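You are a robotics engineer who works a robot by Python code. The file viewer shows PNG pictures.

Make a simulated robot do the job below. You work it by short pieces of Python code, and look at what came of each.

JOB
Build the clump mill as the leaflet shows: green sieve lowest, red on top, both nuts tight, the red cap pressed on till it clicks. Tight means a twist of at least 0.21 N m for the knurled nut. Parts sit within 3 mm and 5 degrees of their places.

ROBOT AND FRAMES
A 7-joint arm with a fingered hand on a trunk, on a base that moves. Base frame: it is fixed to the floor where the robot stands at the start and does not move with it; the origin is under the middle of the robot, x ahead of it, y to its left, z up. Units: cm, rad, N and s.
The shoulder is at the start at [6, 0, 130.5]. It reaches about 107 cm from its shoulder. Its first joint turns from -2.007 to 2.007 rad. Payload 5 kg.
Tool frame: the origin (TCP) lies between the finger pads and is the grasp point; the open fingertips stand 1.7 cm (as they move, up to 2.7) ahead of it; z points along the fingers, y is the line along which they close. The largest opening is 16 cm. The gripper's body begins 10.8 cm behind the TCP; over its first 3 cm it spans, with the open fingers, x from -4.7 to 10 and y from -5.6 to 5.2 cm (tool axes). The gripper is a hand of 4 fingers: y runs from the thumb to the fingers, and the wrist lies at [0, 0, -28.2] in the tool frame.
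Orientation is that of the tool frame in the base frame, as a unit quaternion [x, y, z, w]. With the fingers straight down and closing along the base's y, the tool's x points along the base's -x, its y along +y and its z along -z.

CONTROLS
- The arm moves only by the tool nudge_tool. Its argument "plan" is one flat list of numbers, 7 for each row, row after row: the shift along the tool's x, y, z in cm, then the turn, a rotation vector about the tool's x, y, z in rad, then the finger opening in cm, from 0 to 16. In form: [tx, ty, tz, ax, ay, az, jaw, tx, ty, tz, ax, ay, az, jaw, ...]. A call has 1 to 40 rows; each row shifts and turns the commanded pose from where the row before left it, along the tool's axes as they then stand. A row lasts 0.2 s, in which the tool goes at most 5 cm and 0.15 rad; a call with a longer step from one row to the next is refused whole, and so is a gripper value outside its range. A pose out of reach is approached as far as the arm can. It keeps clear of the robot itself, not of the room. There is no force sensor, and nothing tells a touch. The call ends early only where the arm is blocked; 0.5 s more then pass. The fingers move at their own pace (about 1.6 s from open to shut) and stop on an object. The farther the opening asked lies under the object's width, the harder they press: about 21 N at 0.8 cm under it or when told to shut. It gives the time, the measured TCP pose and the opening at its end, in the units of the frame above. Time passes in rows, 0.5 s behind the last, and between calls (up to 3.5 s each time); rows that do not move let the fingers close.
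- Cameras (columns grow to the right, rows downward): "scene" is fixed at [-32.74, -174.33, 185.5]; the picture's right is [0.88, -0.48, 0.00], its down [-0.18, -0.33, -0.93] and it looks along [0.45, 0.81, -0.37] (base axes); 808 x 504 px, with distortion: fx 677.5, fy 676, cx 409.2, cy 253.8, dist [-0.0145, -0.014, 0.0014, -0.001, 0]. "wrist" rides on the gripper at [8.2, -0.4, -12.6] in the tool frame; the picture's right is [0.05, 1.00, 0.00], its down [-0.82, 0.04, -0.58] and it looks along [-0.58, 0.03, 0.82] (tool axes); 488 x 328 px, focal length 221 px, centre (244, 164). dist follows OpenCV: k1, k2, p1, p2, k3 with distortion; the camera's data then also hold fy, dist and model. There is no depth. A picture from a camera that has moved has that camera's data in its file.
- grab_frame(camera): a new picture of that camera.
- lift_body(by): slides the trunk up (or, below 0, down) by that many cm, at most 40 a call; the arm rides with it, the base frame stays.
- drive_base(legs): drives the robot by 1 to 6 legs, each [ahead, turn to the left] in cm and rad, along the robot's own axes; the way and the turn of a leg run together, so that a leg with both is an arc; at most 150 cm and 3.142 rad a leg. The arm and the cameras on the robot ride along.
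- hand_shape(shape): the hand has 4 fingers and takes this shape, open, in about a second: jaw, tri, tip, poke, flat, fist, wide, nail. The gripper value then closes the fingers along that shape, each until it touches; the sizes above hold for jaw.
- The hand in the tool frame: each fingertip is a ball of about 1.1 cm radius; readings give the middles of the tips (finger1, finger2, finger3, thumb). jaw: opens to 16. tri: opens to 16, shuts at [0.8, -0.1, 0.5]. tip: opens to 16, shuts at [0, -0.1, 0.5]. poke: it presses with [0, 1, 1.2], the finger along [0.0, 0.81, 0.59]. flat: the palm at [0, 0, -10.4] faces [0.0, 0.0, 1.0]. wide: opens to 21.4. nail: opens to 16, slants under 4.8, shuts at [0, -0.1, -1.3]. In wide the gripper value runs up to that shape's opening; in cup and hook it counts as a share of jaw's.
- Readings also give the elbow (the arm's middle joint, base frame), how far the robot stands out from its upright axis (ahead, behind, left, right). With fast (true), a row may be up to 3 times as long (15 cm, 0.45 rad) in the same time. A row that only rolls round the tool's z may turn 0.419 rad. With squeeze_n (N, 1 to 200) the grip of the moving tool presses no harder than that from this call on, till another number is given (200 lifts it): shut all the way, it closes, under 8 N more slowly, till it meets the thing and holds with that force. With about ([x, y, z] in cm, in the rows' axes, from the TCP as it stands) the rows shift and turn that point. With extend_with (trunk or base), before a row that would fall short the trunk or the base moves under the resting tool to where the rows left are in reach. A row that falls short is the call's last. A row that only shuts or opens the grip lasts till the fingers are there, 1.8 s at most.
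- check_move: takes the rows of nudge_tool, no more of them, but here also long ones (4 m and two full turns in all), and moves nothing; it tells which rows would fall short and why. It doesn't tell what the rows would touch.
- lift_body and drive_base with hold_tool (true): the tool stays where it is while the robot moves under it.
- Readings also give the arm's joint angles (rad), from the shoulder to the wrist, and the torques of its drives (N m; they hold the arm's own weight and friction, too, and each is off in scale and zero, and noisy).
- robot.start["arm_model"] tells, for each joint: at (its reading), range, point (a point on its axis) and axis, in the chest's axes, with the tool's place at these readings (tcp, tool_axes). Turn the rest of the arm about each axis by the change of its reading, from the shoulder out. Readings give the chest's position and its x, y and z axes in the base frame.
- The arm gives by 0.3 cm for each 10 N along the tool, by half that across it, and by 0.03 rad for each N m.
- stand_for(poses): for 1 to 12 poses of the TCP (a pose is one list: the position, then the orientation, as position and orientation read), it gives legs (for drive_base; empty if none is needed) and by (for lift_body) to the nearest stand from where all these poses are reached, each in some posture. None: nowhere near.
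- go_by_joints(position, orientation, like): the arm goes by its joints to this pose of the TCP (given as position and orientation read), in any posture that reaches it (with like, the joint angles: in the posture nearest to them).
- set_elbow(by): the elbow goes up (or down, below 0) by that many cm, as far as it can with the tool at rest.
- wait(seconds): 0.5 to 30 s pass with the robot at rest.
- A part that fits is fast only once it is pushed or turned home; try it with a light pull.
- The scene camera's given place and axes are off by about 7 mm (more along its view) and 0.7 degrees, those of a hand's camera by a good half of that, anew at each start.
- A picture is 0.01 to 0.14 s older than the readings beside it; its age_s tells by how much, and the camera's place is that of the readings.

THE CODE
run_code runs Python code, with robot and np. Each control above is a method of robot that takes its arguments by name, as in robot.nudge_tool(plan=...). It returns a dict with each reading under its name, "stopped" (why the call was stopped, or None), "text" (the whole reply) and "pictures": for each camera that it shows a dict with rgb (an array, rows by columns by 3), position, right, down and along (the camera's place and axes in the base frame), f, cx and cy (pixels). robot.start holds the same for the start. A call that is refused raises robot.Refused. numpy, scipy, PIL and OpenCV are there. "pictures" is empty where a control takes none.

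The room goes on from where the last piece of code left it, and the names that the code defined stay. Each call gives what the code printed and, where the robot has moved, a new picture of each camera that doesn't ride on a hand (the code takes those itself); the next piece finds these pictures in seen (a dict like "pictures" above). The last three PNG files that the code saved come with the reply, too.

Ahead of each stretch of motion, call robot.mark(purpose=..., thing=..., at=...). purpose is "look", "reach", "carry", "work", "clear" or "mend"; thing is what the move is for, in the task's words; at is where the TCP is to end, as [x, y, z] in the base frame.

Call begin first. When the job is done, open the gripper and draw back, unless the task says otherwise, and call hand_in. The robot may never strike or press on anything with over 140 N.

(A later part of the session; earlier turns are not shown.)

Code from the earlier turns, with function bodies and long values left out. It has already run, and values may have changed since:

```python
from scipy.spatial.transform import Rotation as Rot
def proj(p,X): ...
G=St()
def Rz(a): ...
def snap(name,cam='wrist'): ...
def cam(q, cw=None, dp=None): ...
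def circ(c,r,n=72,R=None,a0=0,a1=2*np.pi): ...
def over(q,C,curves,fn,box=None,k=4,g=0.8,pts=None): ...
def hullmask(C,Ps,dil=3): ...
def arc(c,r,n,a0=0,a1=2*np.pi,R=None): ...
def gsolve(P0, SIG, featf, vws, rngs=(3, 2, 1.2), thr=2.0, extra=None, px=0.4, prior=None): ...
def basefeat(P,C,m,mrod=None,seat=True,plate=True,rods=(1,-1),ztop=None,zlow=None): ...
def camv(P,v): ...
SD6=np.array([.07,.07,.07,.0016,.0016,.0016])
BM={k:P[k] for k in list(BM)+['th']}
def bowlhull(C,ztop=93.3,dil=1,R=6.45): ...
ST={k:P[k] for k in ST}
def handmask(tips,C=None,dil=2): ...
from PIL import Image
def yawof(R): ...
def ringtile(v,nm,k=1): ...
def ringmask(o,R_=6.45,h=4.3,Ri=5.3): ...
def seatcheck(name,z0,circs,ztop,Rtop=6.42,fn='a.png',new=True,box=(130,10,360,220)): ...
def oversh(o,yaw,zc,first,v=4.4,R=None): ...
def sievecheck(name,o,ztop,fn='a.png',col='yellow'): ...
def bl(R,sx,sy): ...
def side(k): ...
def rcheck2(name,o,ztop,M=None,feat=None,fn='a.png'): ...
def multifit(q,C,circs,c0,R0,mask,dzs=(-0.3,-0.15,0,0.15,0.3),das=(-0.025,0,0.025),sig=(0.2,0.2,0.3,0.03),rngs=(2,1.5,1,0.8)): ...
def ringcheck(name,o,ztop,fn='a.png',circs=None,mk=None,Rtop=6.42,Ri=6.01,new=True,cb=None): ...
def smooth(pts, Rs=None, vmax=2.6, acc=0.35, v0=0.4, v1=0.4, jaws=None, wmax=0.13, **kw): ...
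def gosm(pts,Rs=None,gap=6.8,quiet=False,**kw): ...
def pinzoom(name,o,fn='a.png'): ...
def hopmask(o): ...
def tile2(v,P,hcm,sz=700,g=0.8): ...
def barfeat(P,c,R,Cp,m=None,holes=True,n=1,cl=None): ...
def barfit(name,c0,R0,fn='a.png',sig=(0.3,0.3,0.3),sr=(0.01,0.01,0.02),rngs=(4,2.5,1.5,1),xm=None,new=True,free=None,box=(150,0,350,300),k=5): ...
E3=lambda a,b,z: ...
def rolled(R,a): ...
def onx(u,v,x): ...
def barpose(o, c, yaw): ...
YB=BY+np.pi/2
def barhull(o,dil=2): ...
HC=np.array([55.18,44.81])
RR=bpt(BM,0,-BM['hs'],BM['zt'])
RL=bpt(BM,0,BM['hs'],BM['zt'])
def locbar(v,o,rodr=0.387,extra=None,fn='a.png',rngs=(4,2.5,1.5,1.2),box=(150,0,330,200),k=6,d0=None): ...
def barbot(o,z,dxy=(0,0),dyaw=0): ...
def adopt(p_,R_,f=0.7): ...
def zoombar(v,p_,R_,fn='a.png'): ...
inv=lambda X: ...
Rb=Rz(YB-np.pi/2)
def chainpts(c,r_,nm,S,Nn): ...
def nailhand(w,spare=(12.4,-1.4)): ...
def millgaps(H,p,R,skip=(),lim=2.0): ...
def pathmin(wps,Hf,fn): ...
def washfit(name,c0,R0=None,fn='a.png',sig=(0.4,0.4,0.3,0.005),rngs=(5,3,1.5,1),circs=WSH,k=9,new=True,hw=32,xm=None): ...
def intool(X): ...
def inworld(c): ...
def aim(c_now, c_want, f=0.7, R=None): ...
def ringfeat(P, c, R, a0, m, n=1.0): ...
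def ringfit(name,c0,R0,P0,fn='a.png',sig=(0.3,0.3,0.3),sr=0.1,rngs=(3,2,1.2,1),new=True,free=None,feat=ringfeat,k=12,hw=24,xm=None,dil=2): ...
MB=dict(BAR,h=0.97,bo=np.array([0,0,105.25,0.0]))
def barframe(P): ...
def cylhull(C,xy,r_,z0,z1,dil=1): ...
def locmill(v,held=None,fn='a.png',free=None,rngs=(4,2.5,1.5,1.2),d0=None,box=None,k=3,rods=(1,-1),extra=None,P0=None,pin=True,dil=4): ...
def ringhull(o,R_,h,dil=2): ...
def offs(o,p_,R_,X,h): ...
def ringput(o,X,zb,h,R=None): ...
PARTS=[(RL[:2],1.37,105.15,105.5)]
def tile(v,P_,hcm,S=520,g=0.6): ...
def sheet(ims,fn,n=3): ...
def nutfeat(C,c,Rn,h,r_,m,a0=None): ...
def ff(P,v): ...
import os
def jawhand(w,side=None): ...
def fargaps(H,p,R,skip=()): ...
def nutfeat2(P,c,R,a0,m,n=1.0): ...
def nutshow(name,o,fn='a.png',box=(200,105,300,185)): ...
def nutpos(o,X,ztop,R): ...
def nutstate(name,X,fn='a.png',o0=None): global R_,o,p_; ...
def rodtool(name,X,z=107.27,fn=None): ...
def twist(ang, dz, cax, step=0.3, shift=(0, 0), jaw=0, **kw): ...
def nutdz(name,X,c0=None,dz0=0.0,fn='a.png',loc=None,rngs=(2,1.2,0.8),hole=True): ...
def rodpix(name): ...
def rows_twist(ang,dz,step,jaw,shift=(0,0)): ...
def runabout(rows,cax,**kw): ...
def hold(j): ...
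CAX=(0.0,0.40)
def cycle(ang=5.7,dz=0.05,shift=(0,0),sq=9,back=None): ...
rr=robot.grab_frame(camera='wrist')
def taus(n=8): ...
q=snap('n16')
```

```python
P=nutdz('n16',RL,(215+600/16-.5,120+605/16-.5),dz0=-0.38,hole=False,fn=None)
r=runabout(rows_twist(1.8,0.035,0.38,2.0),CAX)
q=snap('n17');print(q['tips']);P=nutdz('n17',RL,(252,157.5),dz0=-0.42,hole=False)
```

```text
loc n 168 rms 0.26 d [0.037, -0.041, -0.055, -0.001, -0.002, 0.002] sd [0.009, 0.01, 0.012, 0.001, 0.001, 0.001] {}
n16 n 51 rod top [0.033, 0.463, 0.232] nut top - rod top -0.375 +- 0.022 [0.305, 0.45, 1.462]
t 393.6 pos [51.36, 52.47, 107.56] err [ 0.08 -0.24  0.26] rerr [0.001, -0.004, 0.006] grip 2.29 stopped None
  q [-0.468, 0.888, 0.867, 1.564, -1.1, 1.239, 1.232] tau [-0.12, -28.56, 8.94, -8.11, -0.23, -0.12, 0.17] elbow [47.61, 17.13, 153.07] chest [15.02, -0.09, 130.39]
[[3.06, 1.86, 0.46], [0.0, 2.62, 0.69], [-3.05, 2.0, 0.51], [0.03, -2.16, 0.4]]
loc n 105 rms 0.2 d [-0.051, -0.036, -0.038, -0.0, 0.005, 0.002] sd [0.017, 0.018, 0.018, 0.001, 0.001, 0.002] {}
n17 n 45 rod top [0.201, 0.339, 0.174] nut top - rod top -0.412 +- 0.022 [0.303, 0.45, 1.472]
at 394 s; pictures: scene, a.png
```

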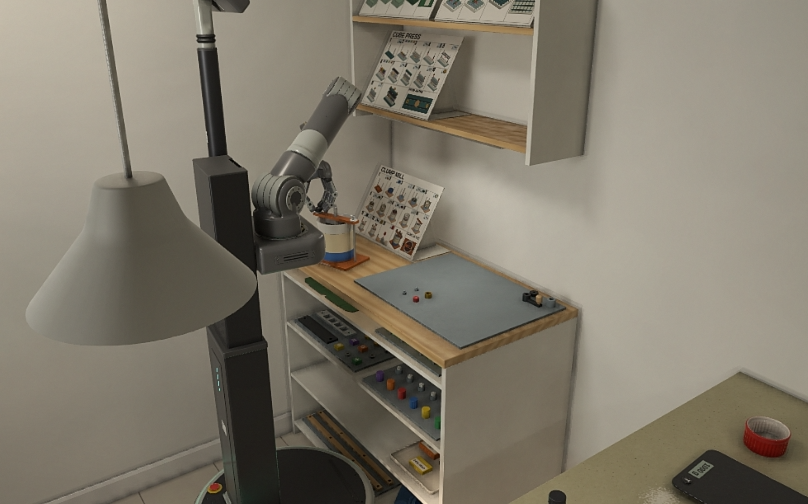

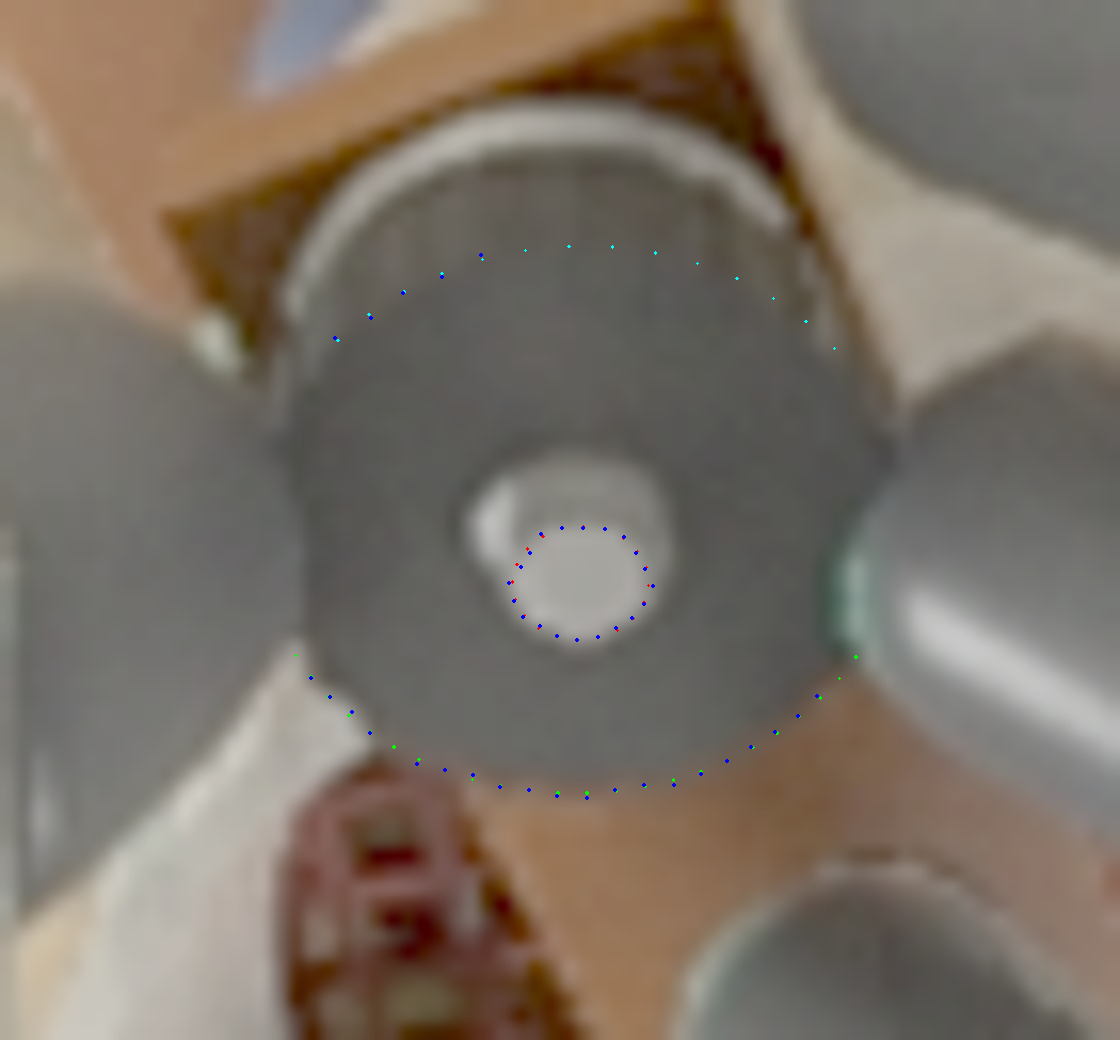

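```python
r=runabout(rows_twist(1.65,0.03,0.38,2.0,shift=(0.06,0)),CAX)
q=snap('n18');print(q['tips']);P=nutdz('n18',RL,(251.5,157.5),dz0=-0.45,hole=False)
```

```text
t 395.2 pos [51.79, 52.9, 107.49] err [ 0.06 -0.26  0.22] rerr [-0.005, -0.002, 0.006] grip 2.15 stopped None
  q [-0.604, 0.812, 0.646, 1.538, -0.873, 1.159, 2.775] tau [-0.09, -29.2, 7.52, -7.55, 0.12, -0.27, 0.19] elbow [43.97, 19.44, 154.67] chest [15.02, -0.09, 130.34]
[[3.06, 1.86, 0.46], [0.0, 2.65, 0.82], [-3.05, 2.0, 0.51], [0.03, -2.16, 0.4]]
loc n 119 rms 0.3 d [-0.025, 0.019, -0.173, 0.004, 0.007, 0.004] sd [0.014, 0.009, 0.015, 0.001, 0.001, 0.001] {}
n18 n 48 rod top [0.062, 0.403, 0.016] nut top - rod top -0.45 +- 0.021 [0.308, 0.45, 1.463]
at 395 s; pictures: scene, a.png
```

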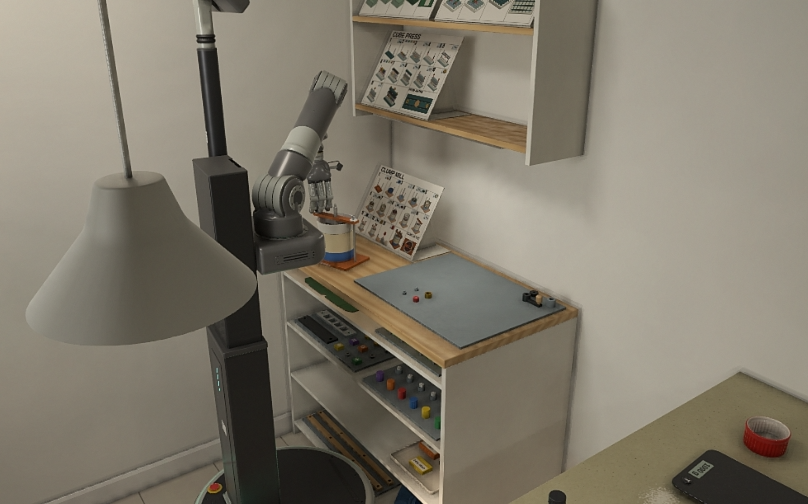

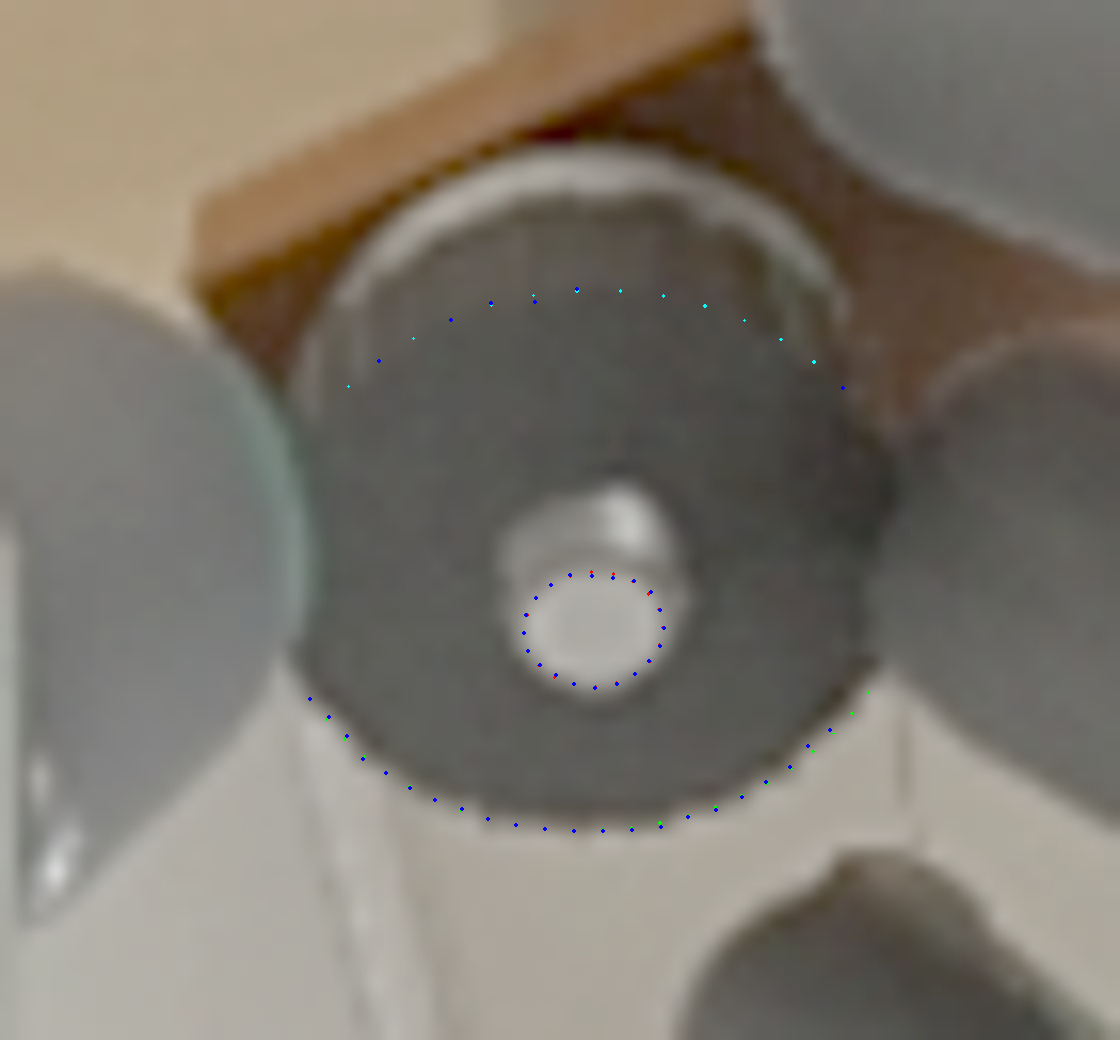

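```python
def barframe(P):
    R=Rz(YB-np.pi/2+P['bo'][3])*Rot.from_rotvec([*P.get('bt',(0,0)),0]);return np.array([55.2,44.87,P['bo'][2]])+R.apply([P['bo'][0],P['bo'][1],0]),R
NH=ringhull(dict(c=np.array([0,0.38,0.5]),R=Rot.from_quat([1,0,0,0])),1.7,1.4)
for v in['n13','n14','n15','n16','n17','n18']:
    locmill(v,NH,fn='a.png' if v=='n18' else None,free=dict(bo=np.array([.05,.05,.1,.004]),bt=np.array([.02,.02])),P0=dict(bt=np.zeros(2)))
Image.fromarray(seen['scene']['rgb']).crop((300,180,380,280)).resize((960,1200),Image.LANCZOS).save('b.png')
```

```text
loc n 121 rms 0.12 d [-0.119, 0.096, -0.059, 0.001, 0.002, 0.001] sd [0.022, 0.013, 0.015, 0.001, 0.001, 0.002] {'bo': [-0.017, 0.02, 105.213, -0.002], 'bt': [0.01, -0.008]}
loc n 117 rms 0.13 d [-0.097, 0.202, -0.051, -0.001, 0.002, 0.001] sd [0.023, 0.014, 0.015, 0.001, 0.001, 0.002] {'bo': [-0.009, 0.02, 105.241, -0.001], 'bt': [0.014, -0.006]}
loc n 120 rms 0.18 d [-0.132, 0.095, -0.037, 0.001, 0.003, 0.001] sd [0.022, 0.013, 0.015, 0.001, 0.001, 0.002] {'bo': [-0.021, 0.02, 105.204, -0.002], 'bt': [0.011, -0.009]}
loc n 169 rms 0.24 d [0.04, -0.048, -0.064, -0.0, -0.002, 0.002] sd [0.012, 0.012, 0.014, 0.001, 0.001, 0.001] {'bo': [0.003, 0.02, 105.146, -0.002], 'bt': [0.003, 0.023]}
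loc n 106 rms 0.12 d [-0.07, -0.027, -0.045, -0.001, 0.004, 0.003] sd [0.018, 0.033, 0.019, 0.002, 0.001, 0.002] {'bo': [-0.048, 0.039, 105.207, -0.001], 'bt': [-0.008, 0.006]}
loc n 108 rms 0.26 d [-0.049, 0.125, 0.242, -0.003, 0.003, 0.001] sd [0.022, 0.014, 0.017, 0.001, 0.001, 0.002] {'bo': [-0.058, 0.02, 105.511, -0.002], 'bt': [-0.016, 0.002]}
at 395 s; pictures: a.png, b.png
```

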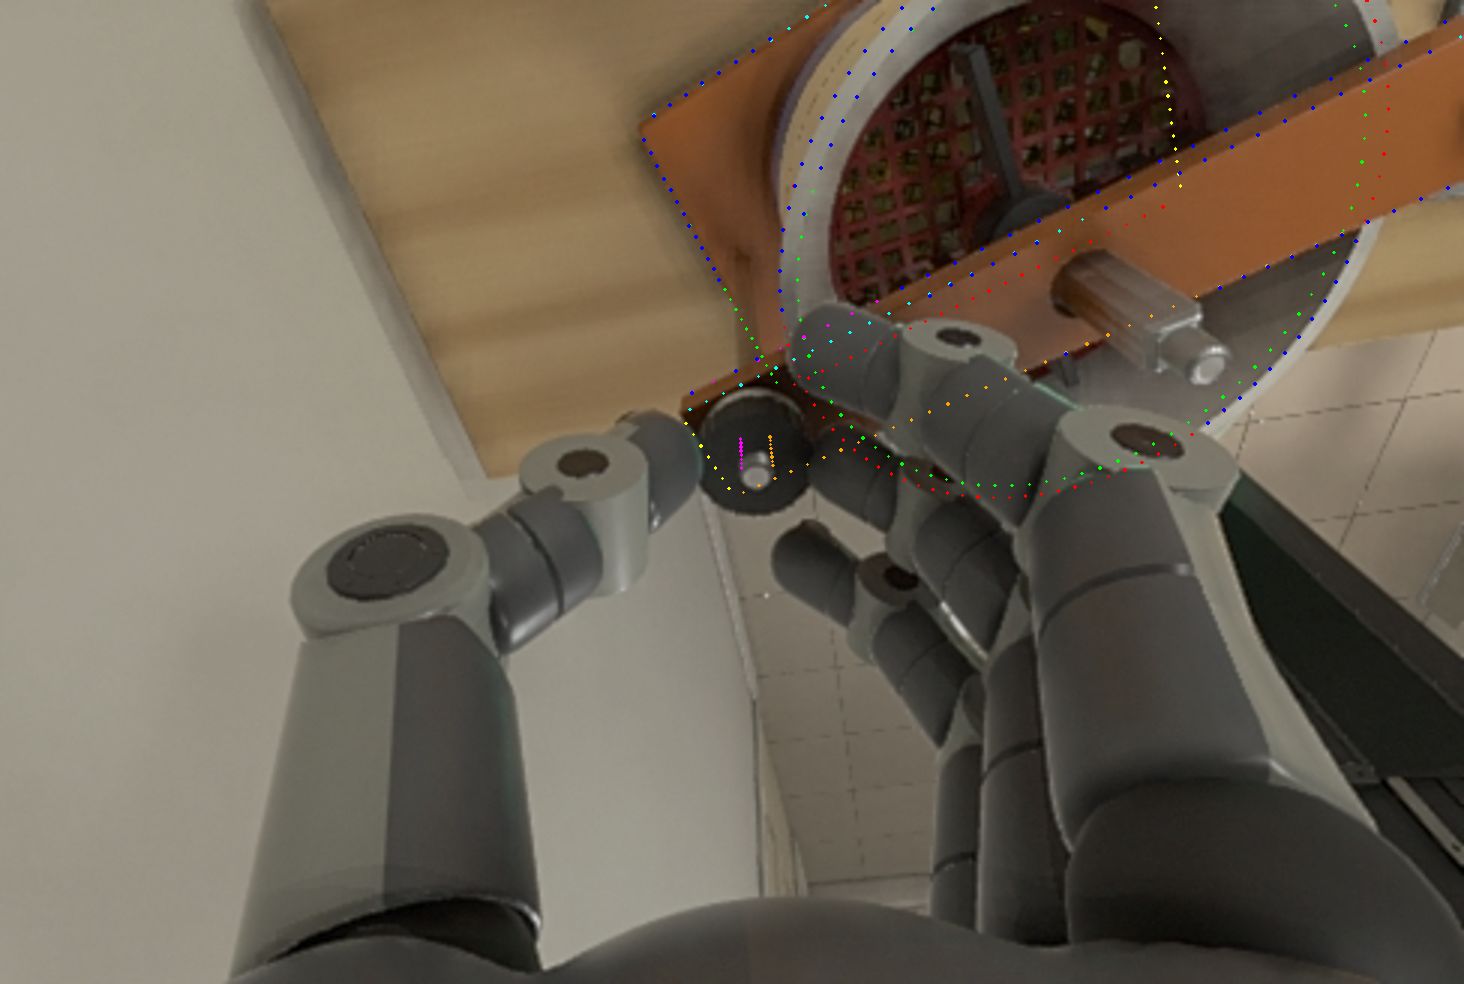

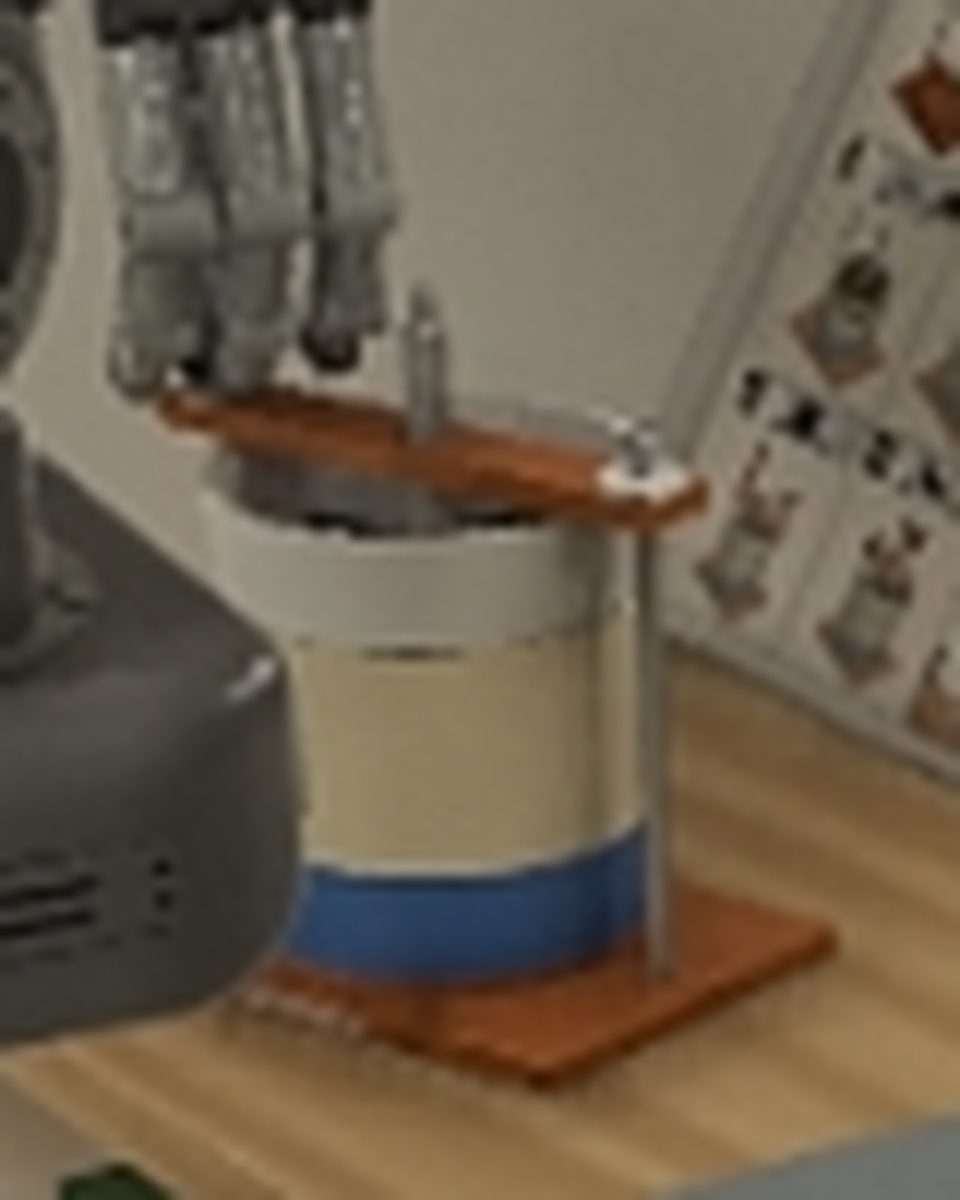

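```python
A=[Image.fromarray((255*(G.pics[v]['rgb']/255.)**0.7).astype(np.uint8)).crop((200,0,488,180)).resize((1440,900),Image.LANCZOS) for v in('n15','n18')]
A[0].save('a.png');A[1].save('b.png')
```

```text
at 395 s; pictures: a.png, b.png
```

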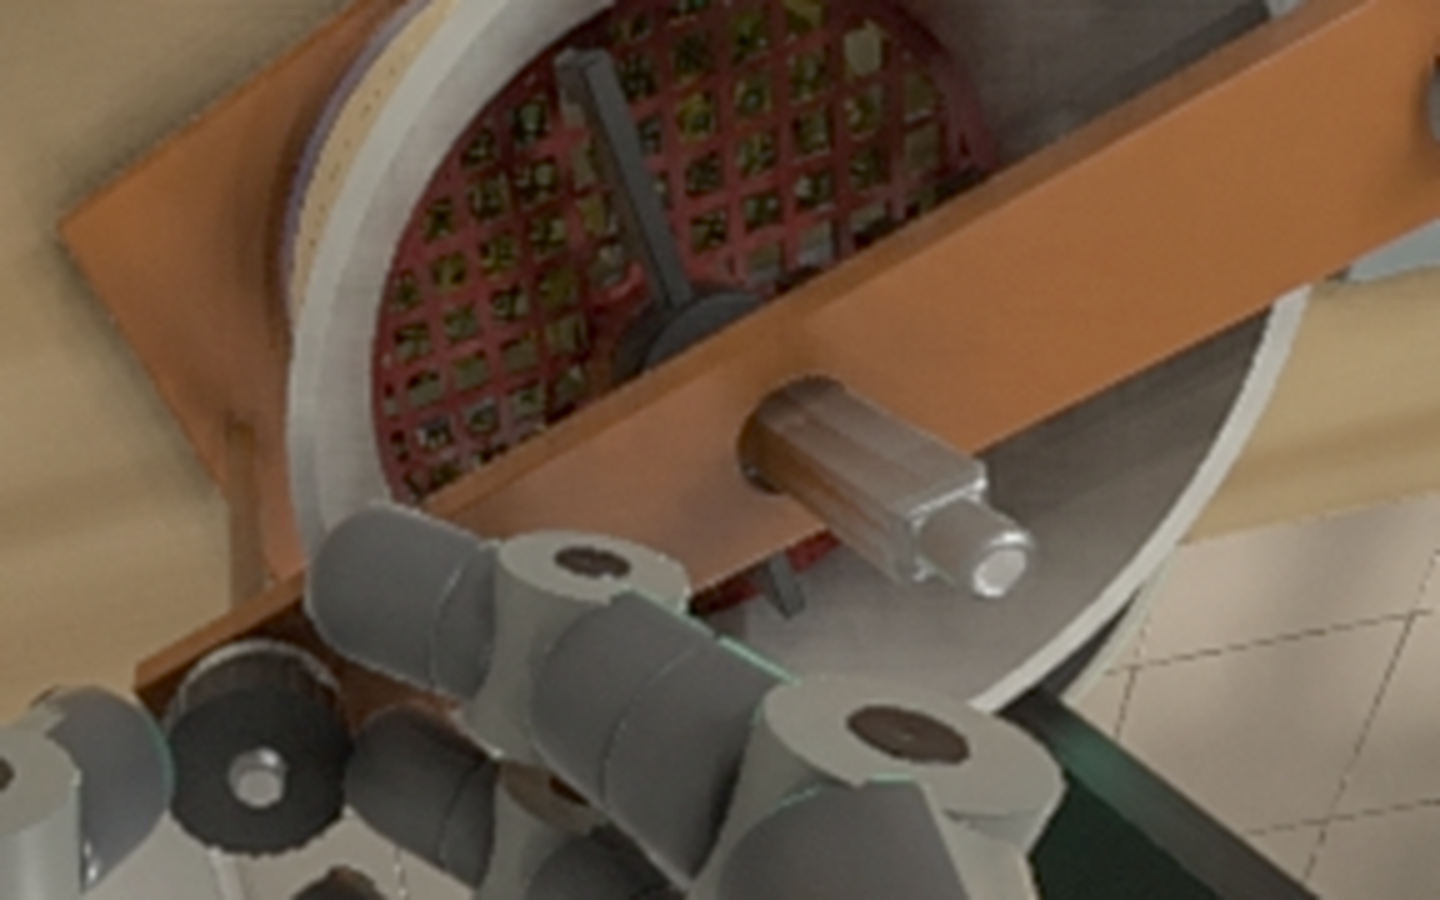

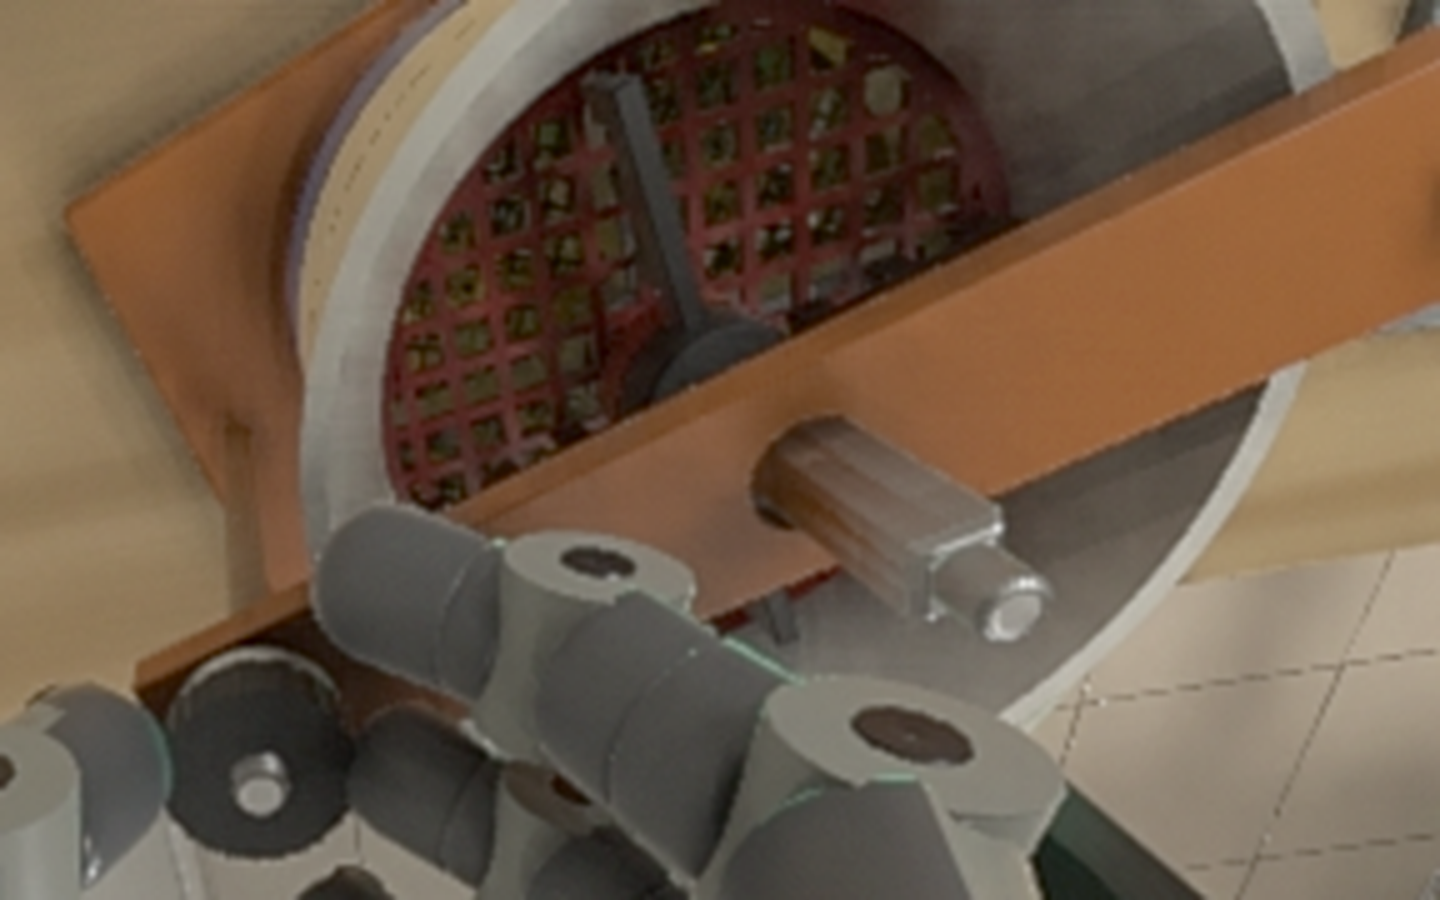

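```python
def bartilt(v,held,fn=None,starts=(0,-0.02,-0.04),box=None,k=3):
    q=G.pics[v];C0=cam(q);mh=handmask(q['tips'],dil=5)|held
    c,R=barframe(MB);mb=hullmask(C0,[np.array([c+R.apply([a,b,z]) for a in(-1.5,1.5) for b in(-10,10) for z in(0.6,-1)])],3)
    ms=cylhull(C0,ST['c'],0.72,105.2,109.94,3);mp=np.zeros_like(mh)
    for xy,r_,z0,z1 in PARTS: mp=mp|cylhull(C0,xy,r_,z0,z1+0.5,3)
    mr=cylhull(C0,RL,0.42,89,107.3,3)|cylhull(C0,RR,0.42,89,107.3,3);hb=bowlhull(C0,104.19,3,7.1);up=mh|ms|mp|mr;cl=R.inv().apply(C0['position']-c)
    def f1(P,v_):
        C=camv(P,v_);return C,[(*arc([*HC,104.19],7.02,90),None,up|mb),(*arc([*HC,104.19],6.58,80),None,up|mb)]+[(a,b,None,up|mb|hb) for a,b,_,_ in basefeat(BM,C,None,seat=False,rods=())]
    P=gsolve({'d'+v:np.zeros(6)},{'d'+v:SD6*1.3},f1,[v],rngs=(2.5,1.5,1.2));C,F1=f1(P,v);print(v,'cam n',P['_n'],round(P['_rms'],2),P['d'+v].round(3).tolist())
    def f2(P,v_):
        c,R=barframe(P);return C,barfeat(P,c,R,None,up,holes=False,n=1,cl=cl)
    res=[]
    for t in starts:
        Q=gsolve(dict(MB,bo=np.array([0,0,105.19+abs(t)*7,0]),bt=np.array([t,0])),dict(bo=np.array([.05,.05,.2,.005]),bt=np.array([.03,.01])),f2,[v],rngs=(3,2,1.2));res.append(Q)
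        c,R=barframe(Q);print('   bar n',Q['_n'],round(Q['_rms'],2),Q['bo'].round(3).tolist(),Q['bt'].round(3).tolist(),'top z at L,R',[round(float((c+R.apply([0,b,0]))[2]),2) for b in(8.6,-8.6)])
    Q=max(res,key=lambda Q:Q['_n']/(Q['_rms']+.2))
    if fn: over(q,C,[f[0] for f in F1+f2(Q,v)[1]],fn,box or (0,0,488,328),k,pts=np.concatenate([P['_pts'][v],Q['_pts'][v]]))
    return Q
for v in('n15','n17'): bartilt(v,NH,starts=(0,))
Q=bartilt('n18',NH,'a.png',box=(200,0,488,180),k=5)
```

```text
n15 cam n 67 0.24 [-0.134, 0.094, -0.037, 0.001, 0.003, 0.001]
   bar n 43 0.12 [-0.016, 0.0, 105.215, -0.001] [0.01, -0.008] top z at L,R [105.3, 105.12]
n17 cam n 89 0.13 [-0.072, -0.035, -0.043, -0.0, 0.004, 0.003]
   bar n 10 0.14 [-0.037, 0.017, 105.251, 0.0] [-0.017, 0.0] top z at L,R [105.11, 105.39]
n18 cam n 55 0.25 [-0.056, 0.132, 0.244, -0.003, 0.003, 0.001]
   bar n 42 0.31 [-0.011, 0.0, 105.633, -0.002] [-0.014, -0.004] top z at L,R [105.51, 105.75]
   bar n 42 0.27 [-0.005, 0.0, 105.647, -0.001] [-0.015, -0.005] top z at L,R [105.52, 105.77]
   bar n 42 0.27 [-0.001, -0.0, 105.659, -0.001] [-0.016, -0.005] top z at L,R [105.52, 105.79]
at 395 s; pictures: a.png
```

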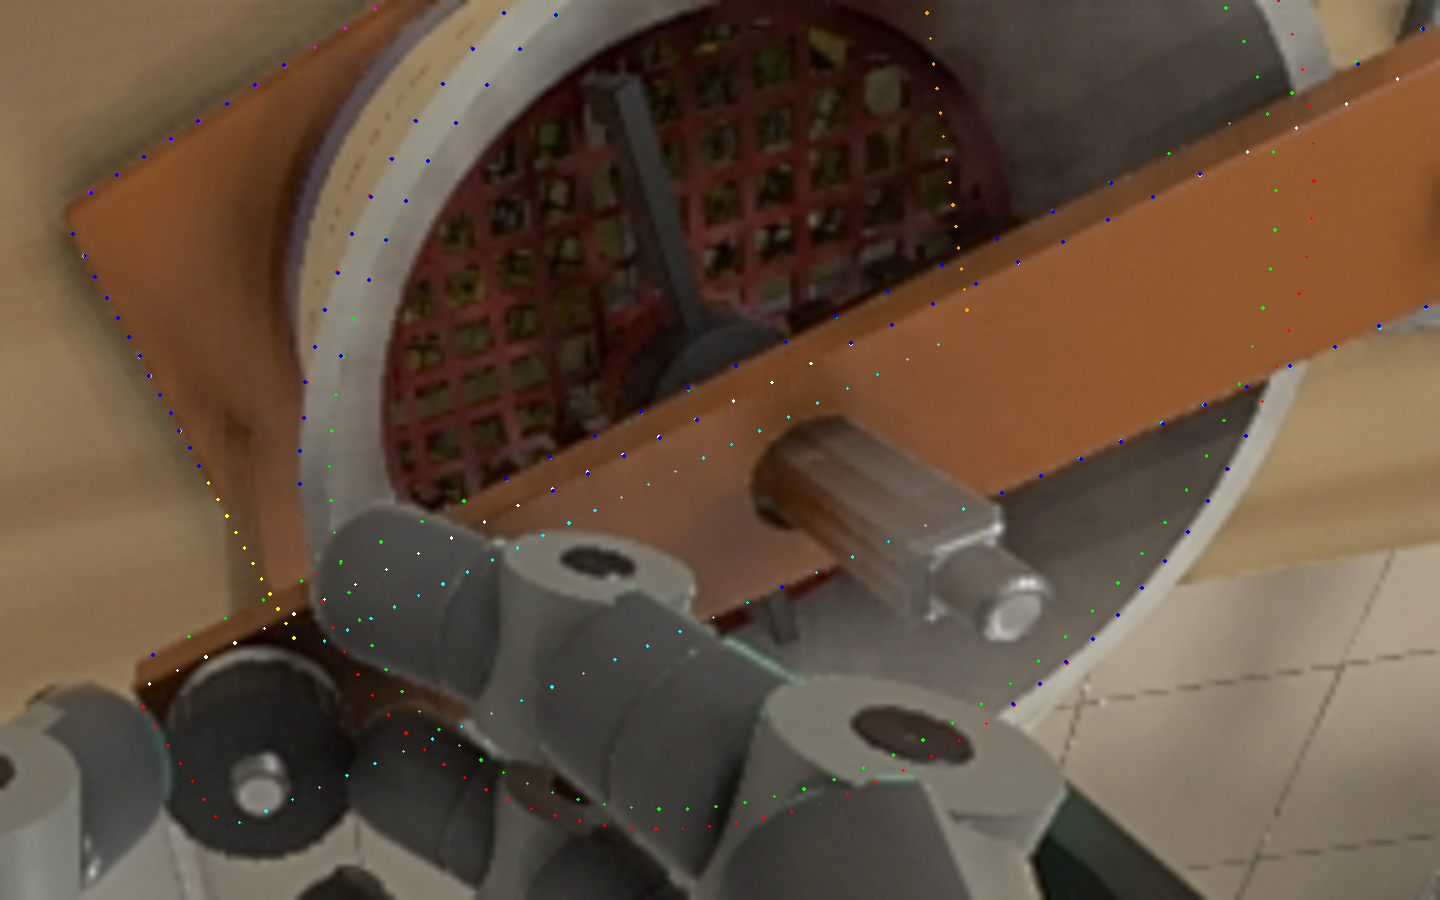

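```python
def tipfit(v,held,fn=None,starts=(0,0.015,0.03,0.045),box=None,k=3,side=1):
    q=G.pics[v];C0=cam(q);mh=handmask(q['tips'],dil=5)|held
    c,R=barframe(MB);mb=hullmask(C0,[np.array([c+R.apply([a,b,z]) for a in(-1.5,1.5) for b in(-10,10) for z in(0.5,-1)])],3)
    ms=cylhull(C0,ST['c'],0.72,105.2,109.94,3);mp=np.zeros_like(mh)
    for xy,r_,z0,z1 in PARTS: mp=mp|cylhull(C0,xy,r_,z0,z1+0.5,3)
    mr=cylhull(C0,RL,0.42,89,107.3,3)|cylhull(C0,RR,0.42,89,107.3,3);hb=bowlhull(C0,104.19,3,7.1);up=mh|ms|mp|mr;cl=R.inv().apply(C0['position']-c)
    def f(P,v_):
        C=camv(P,v_);Rh=Rb*Rot.from_rotvec([-side*P['th'],0,0])*Rb.inv();piv=np.array([*HC,100.48])+Rb.apply([0,side*6.3,0]);hc=piv+Rh.apply(np.array([*HC,104.19])-piv)
        F=[(*arc(hc,7.02,90,R=Rh),(-1,0,0,hc),up|mb),(*arc(hc,6.58,80,R=Rh),(1,0,0,hc),up|mb)]+[(a,b,None,up|mb|hb) for a,b,_,_ in basefeat(BM,C,None,seat=False,rods=())]
        Rq=Rb*Rot.from_rotvec([-side*P['tb'],0,0]);cb=np.array([55.2,44.87,P['zl']+8.6*P['tb']])+Rb.apply([P['a'],0,0])
        F+=barfeat(MB,cb,Rq*Rz(P['yw']),None,up,holes=False,n=1,cl=cl)
        F+=[(*arc([*(np.array(ST['c'][:2])+P['sh']),109.94],0.27,14),None,mh)]
        return C,F
    res=[]
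    for t in starts:
        P=gsolve({'d'+v:np.zeros(6),'th':t,'tb':t,'zl':105.19-2.2*t,'a':0.,'yw':0.,'sh':np.zeros(2)},{'d'+v:SD6*1.3,'th':.03,'tb':.03,'zl':.1,'a':.05,'yw':.004,'sh':.05},f,[v],rngs=(3,2,1.2));res.append(P)
        print(v,t,'n',P['_n'],round(P['_rms'],2),P['d'+v].round(3).tolist(),{k_:np.round(P[k_],3).tolist() for k_ in('th','tb','zl','a','sh')},np.round([P['_sd']['th'],P['_sd']['tb']],3))
    P=max(res,key=lambda Q:Q['_n']/(Q['_rms']+.2));C,F=f(P,v)
    if fn: over(q,C,[x[0] for x in F],fn,box or (0,0,488,328),k,pts=P['_pts'][v])
    return P
for v in('n15','n16','n17'): tipfit(v,NH,starts=(0,0.015))
P=tipfit('n18',NH,'a.png',box=(200,0,488,180),k=5)
```

```text
n15 0 n 120 0.24 [-0.13, 0.091, -0.054, 0.001, 0.003, 0.001] {'th': -0.002, 'tb': -0.008, 'zl': 105.221, 'a': -0.034, 'sh': [-0.026, -0.035]} [0.01 0.01]
n15 0.015 n 119 0.24 [-0.129, 0.093, -0.052, 0.001, 0.003, 0.001] {'th': -0.002, 'tb': -0.006, 'zl': 105.201, 'a': -0.037, 'sh': [-0.028, -0.035]} [0.01 0.01]
n16 0 n 147 0.26 [0.04, -0.043, -0.054, -0.0, -0.002, 0.001] {'th': 0.001, 'tb': -0.011, 'zl': 105.214, 'a': 0.026, 'sh': [0.0, 0.0]} [0.   0.01]
n16 0.015 n 146 0.24 [0.042, -0.046, -0.057, -0.0, -0.002, 0.001] {'th': 0.001, 'tb': -0.009, 'zl': 105.191, 'a': 0.029, 'sh': [0.0, 0.0]} [0.   0.01]
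n17 0 n 111 0.14 [-0.074, -0.046, -0.014, 0.0, 0.004, 0.003] {'th': 0.004, 'tb': 0.019, 'zl': 105.136, 'a': -0.042, 'sh': [0.041, 0.01]} [0.   0.01]
n17 0.015 n 111 0.14 [-0.075, -0.04, -0.012, -0.0, 0.004, 0.003] {'th': 0.004, 'tb': 0.023, 'zl': 105.119, 'a': -0.036, 'sh': [0.039, 0.01]} [0.   0.01]
n18 0 n 116 0.23 [-0.105, 0.109, -0.116, 0.0, 0.002, 0.0] {'th': 0.008, 'tb': 0.011, 'zl': 105.209, 'a': -0.04, 'sh': [-0.054, 0.014]} [0.   0.01]
n18 0.015 n 116 0.21 [-0.102, 0.113, -0.111, 0.0, 0.002, 0.0] {'th': 0.008, 'tb': 0.013, 'zl': 105.184, 'a': -0.041, 'sh': [-0.056, 0.012]} [0.   0.01]
n18 0.03 n 115 0.21 [-0.102, 0.114, -0.11, 0.0, 0.002, 0.0] {'th': 0.008, 'tb': 0.016, 'zl': 105.156, 'a': -0.045, 'sh': [-0.056, 0.014]} [0.   0.01]
n18 0.045 n 116 0.2 [-0.099, 0.114, -0.105, 0.0, 0.002, -0.0] {'th': 0.009, 'tb': 0.018, 'zl': 105.132, 'a': -0.047, 'sh': [-0.057, 0.009]} [0.   0.01]
at 395 s; pictures: a.png
```

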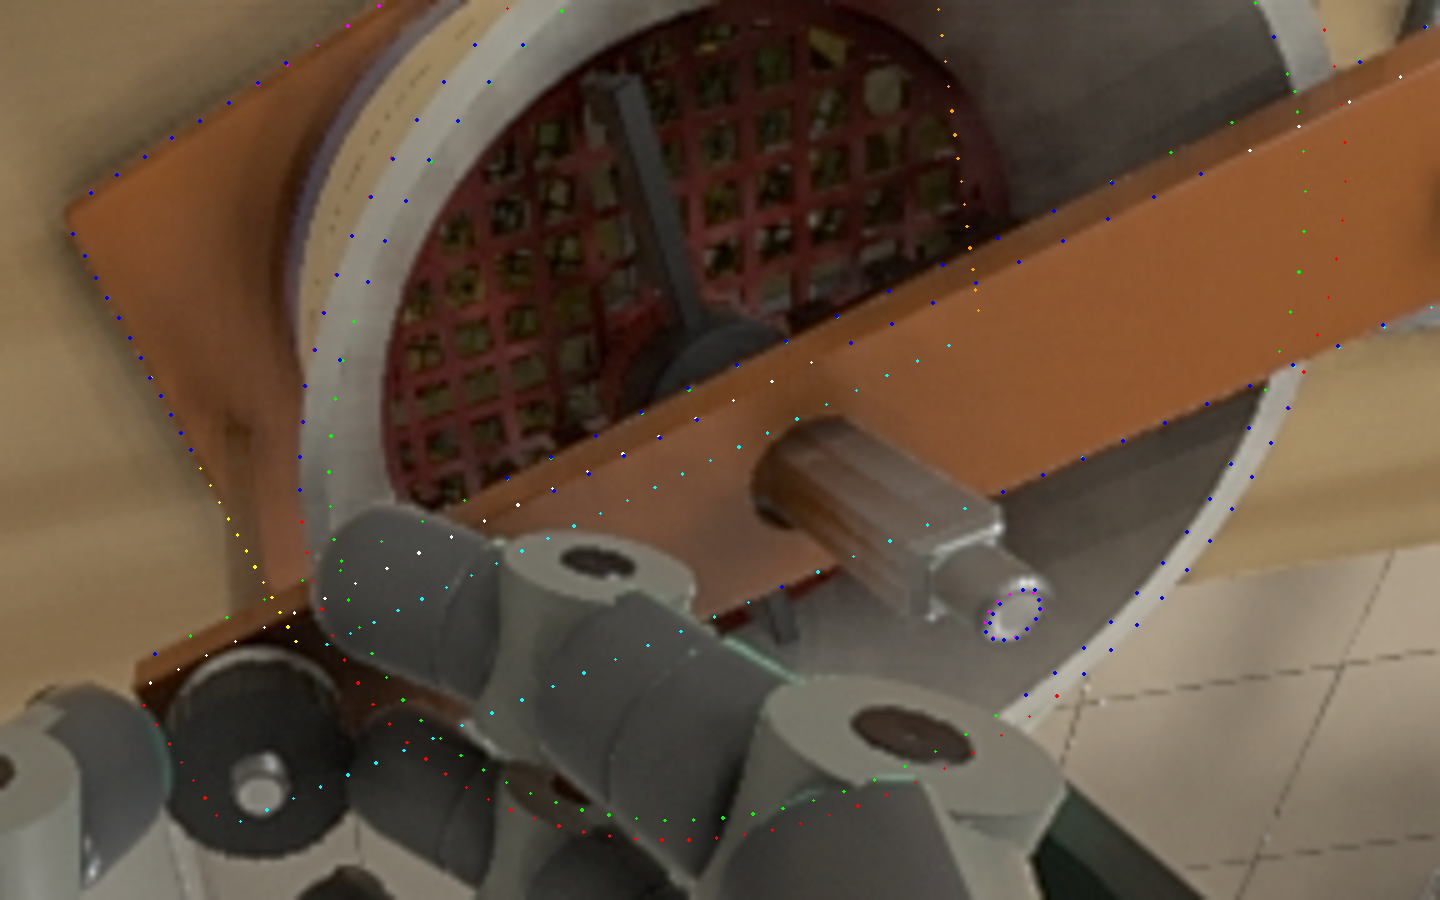

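```python
robot.mark(purpose='work',thing='knurled nut',at=[51.5,52.6,107.4])
r=runabout(rows_twist(-1.9,-0.03,0.38,2.0),CAX)
q=snap('n19');print(q['tips']);P=nutdz('n19',RL,(251.5,157),dz0=-0.41,hole=False,fn='b.png')
P=tipfit('n19',NH,'a.png',starts=(0,0.015))
```

```text
t 396.9 pos [51.39, 52.46, 107.47] err [ 0.09 -0.22  0.17] rerr [0.003, -0.003, 0.007] grip 2.25 stopped None
  q [-0.452, 0.906, 0.897, 1.566, -1.136, 1.25, 0.993] tau [-0.78, -28.5, 10.92, -7.35, 0.03, -0.29, 0.17] elbow [48.23, 16.8, 152.25] chest [14.79, 0.15, 130.46]
[[3.06, 1.86, 0.46], [0.03, 2.48, 0.75], [-3.01, 2.08, 0.49], [-0.01, -2.31, 0.33]]
loc n 120 rms 0.25 d [-0.122, 0.017, -0.175, 0.002, 0.006, -0.001] sd [0.015, 0.016, 0.017, 0.001, 0.001, 0.001] {}
n19 n 49 rod top [0.059, 0.308, 0.179] nut top - rod top -0.412 +- 0.021 [0.304, 0.45, 1.476]
n19 0 n 118 0.23 [-0.153, 0.018, -0.095, 0.001, 0.004, 0.002] {'th': 0.011, 'tb': 0.025, 'zl': 105.151, 'a': 0.0, 'sh': [-0.055, -0.012]} [0.   0.01]
n19 0.015 n 117 0.23 [-0.154, 0.023, -0.091, 0.001, 0.004, 0.002] {'th': 0.011, 'tb': 0.033, 'zl': 105.119, 'a': 0.003, 'sh': [-0.055, -0.014]} [0.   0.01]
at 397 s; pictures: scene, b.png, a.png
```

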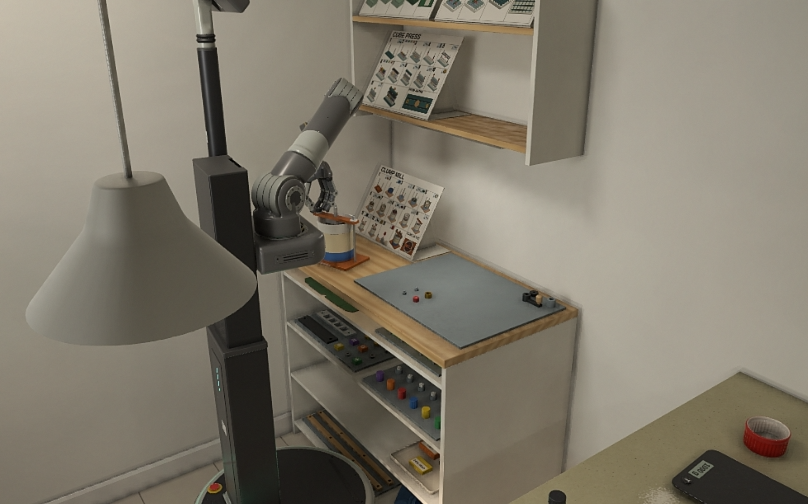

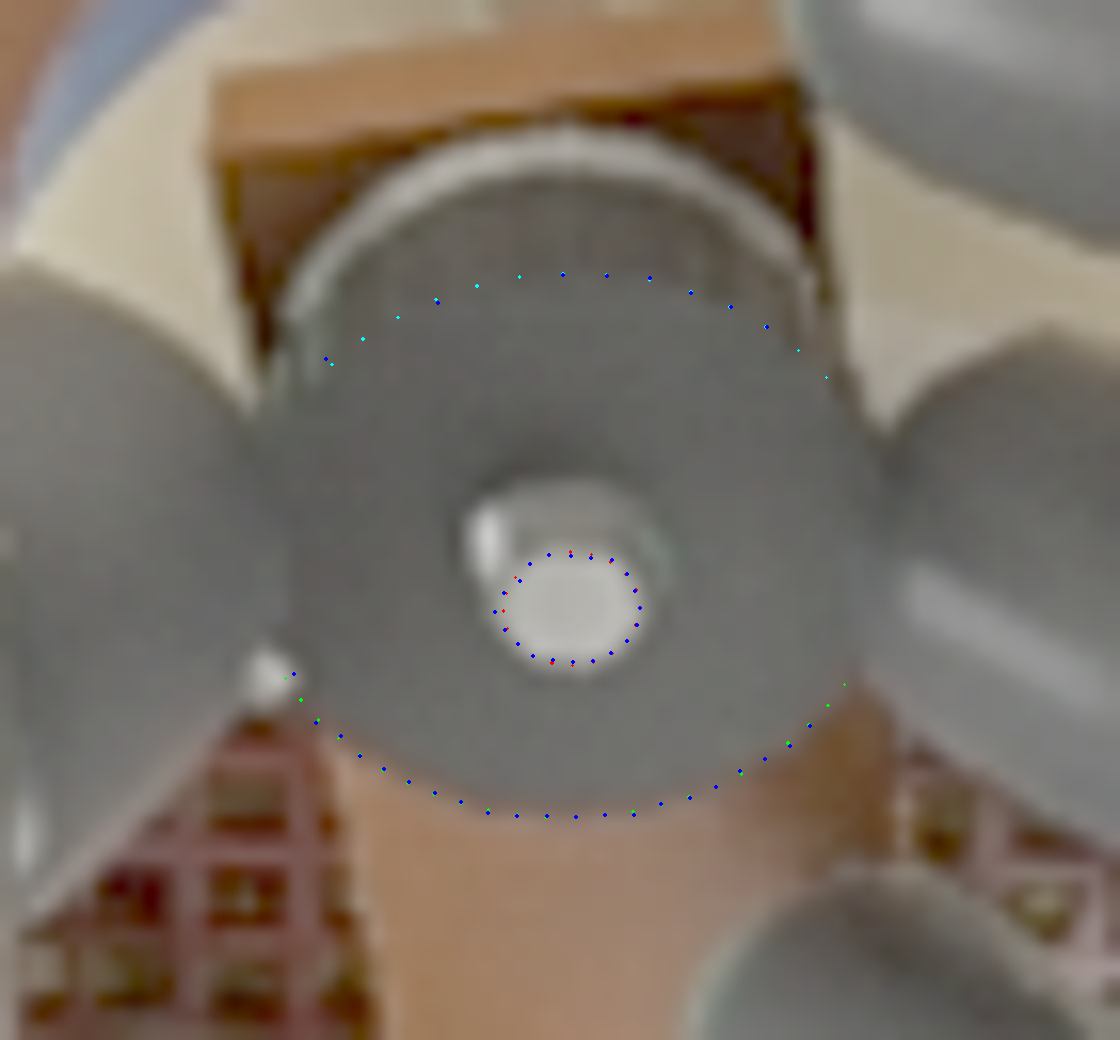

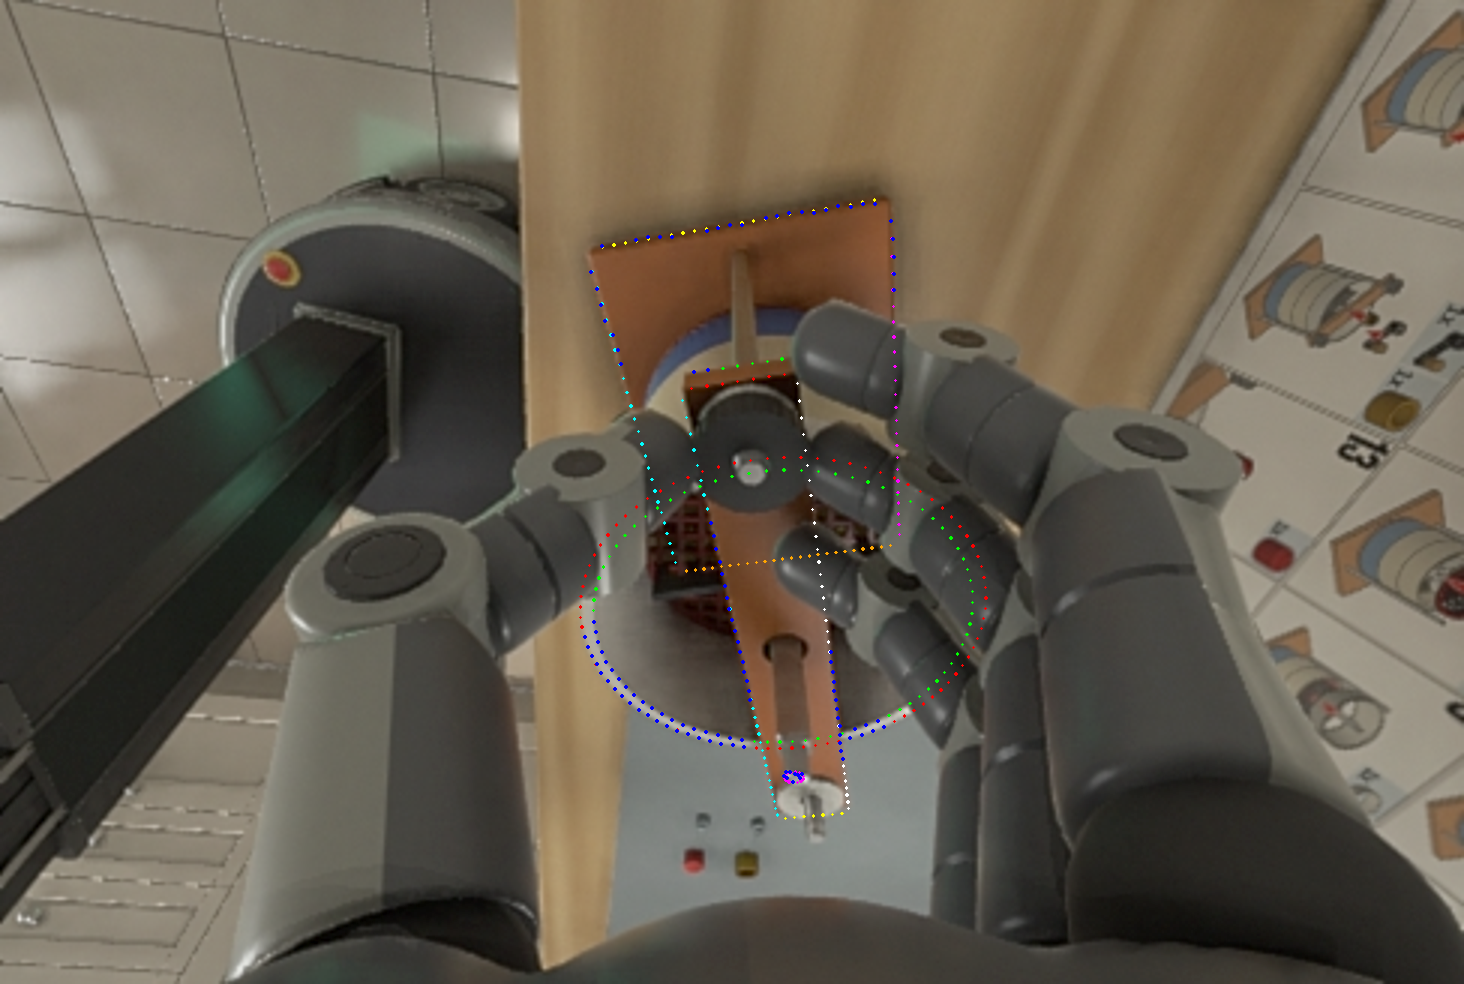

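```python
ims=[]
for v in('n10','n17','n19'):
    q=G.pics[v];P=tipfit(v,NH,None,starts=(0.01,));C=camv(P,v);u,w=proj(C,np.array([[*RR[:2],106]]))[0];print(v,u,w)
    cur=[circ([*RR[:2],105.5],1.37,40),circ([*RR[:2],107.27],0.3,12)]
    over(q,C,cur,'t.png',(int(u-22),int(w-22),int(u+22),int(w+22)),12);ims.append(Image.open('t.png').convert('RGB').copy())
sheet(ims,'a.png');os.remove('t.png')
Image.fromarray(seen['scene']['rgb']).crop((300,180,380,280)).resize((960,1200),Image.LANCZOS).save('b.png')
```

```text
n10 0.01 n 94 0.19 [-0.137, -0.088, 0.019, 0.002, -0.0, -0.002] {'th': 0.004, 'tb': 0.01, 'zl': 105.167, 'a': -0.0, 'sh': [0.0, 0.0]} [0.   0.02]
n10 133.4621517975545 239.58337267419319
n17 0.01 n 111 0.16 [-0.074, -0.044, -0.014, 0.0, 0.004, 0.003] {'th': 0.004, 'tb': 0.023, 'zl': 105.118, 'a': -0.038, 'sh': [0.041, 0.01]} [0.   0.01]
n17 306.96626874609376 262.0624449905709
n19 0.01 n 117 0.23 [-0.156, 0.017, -0.106, 0.001, 0.004, 0.001] {'th': 0.01, 'tb': 0.028, 'zl': 105.126, 'a': -0.003, 'sh': [-0.041, -0.012]} [0.   0.01]
n19 269.8664016614645 268.3999077247344
at 397 s; pictures: a.png, b.png
```

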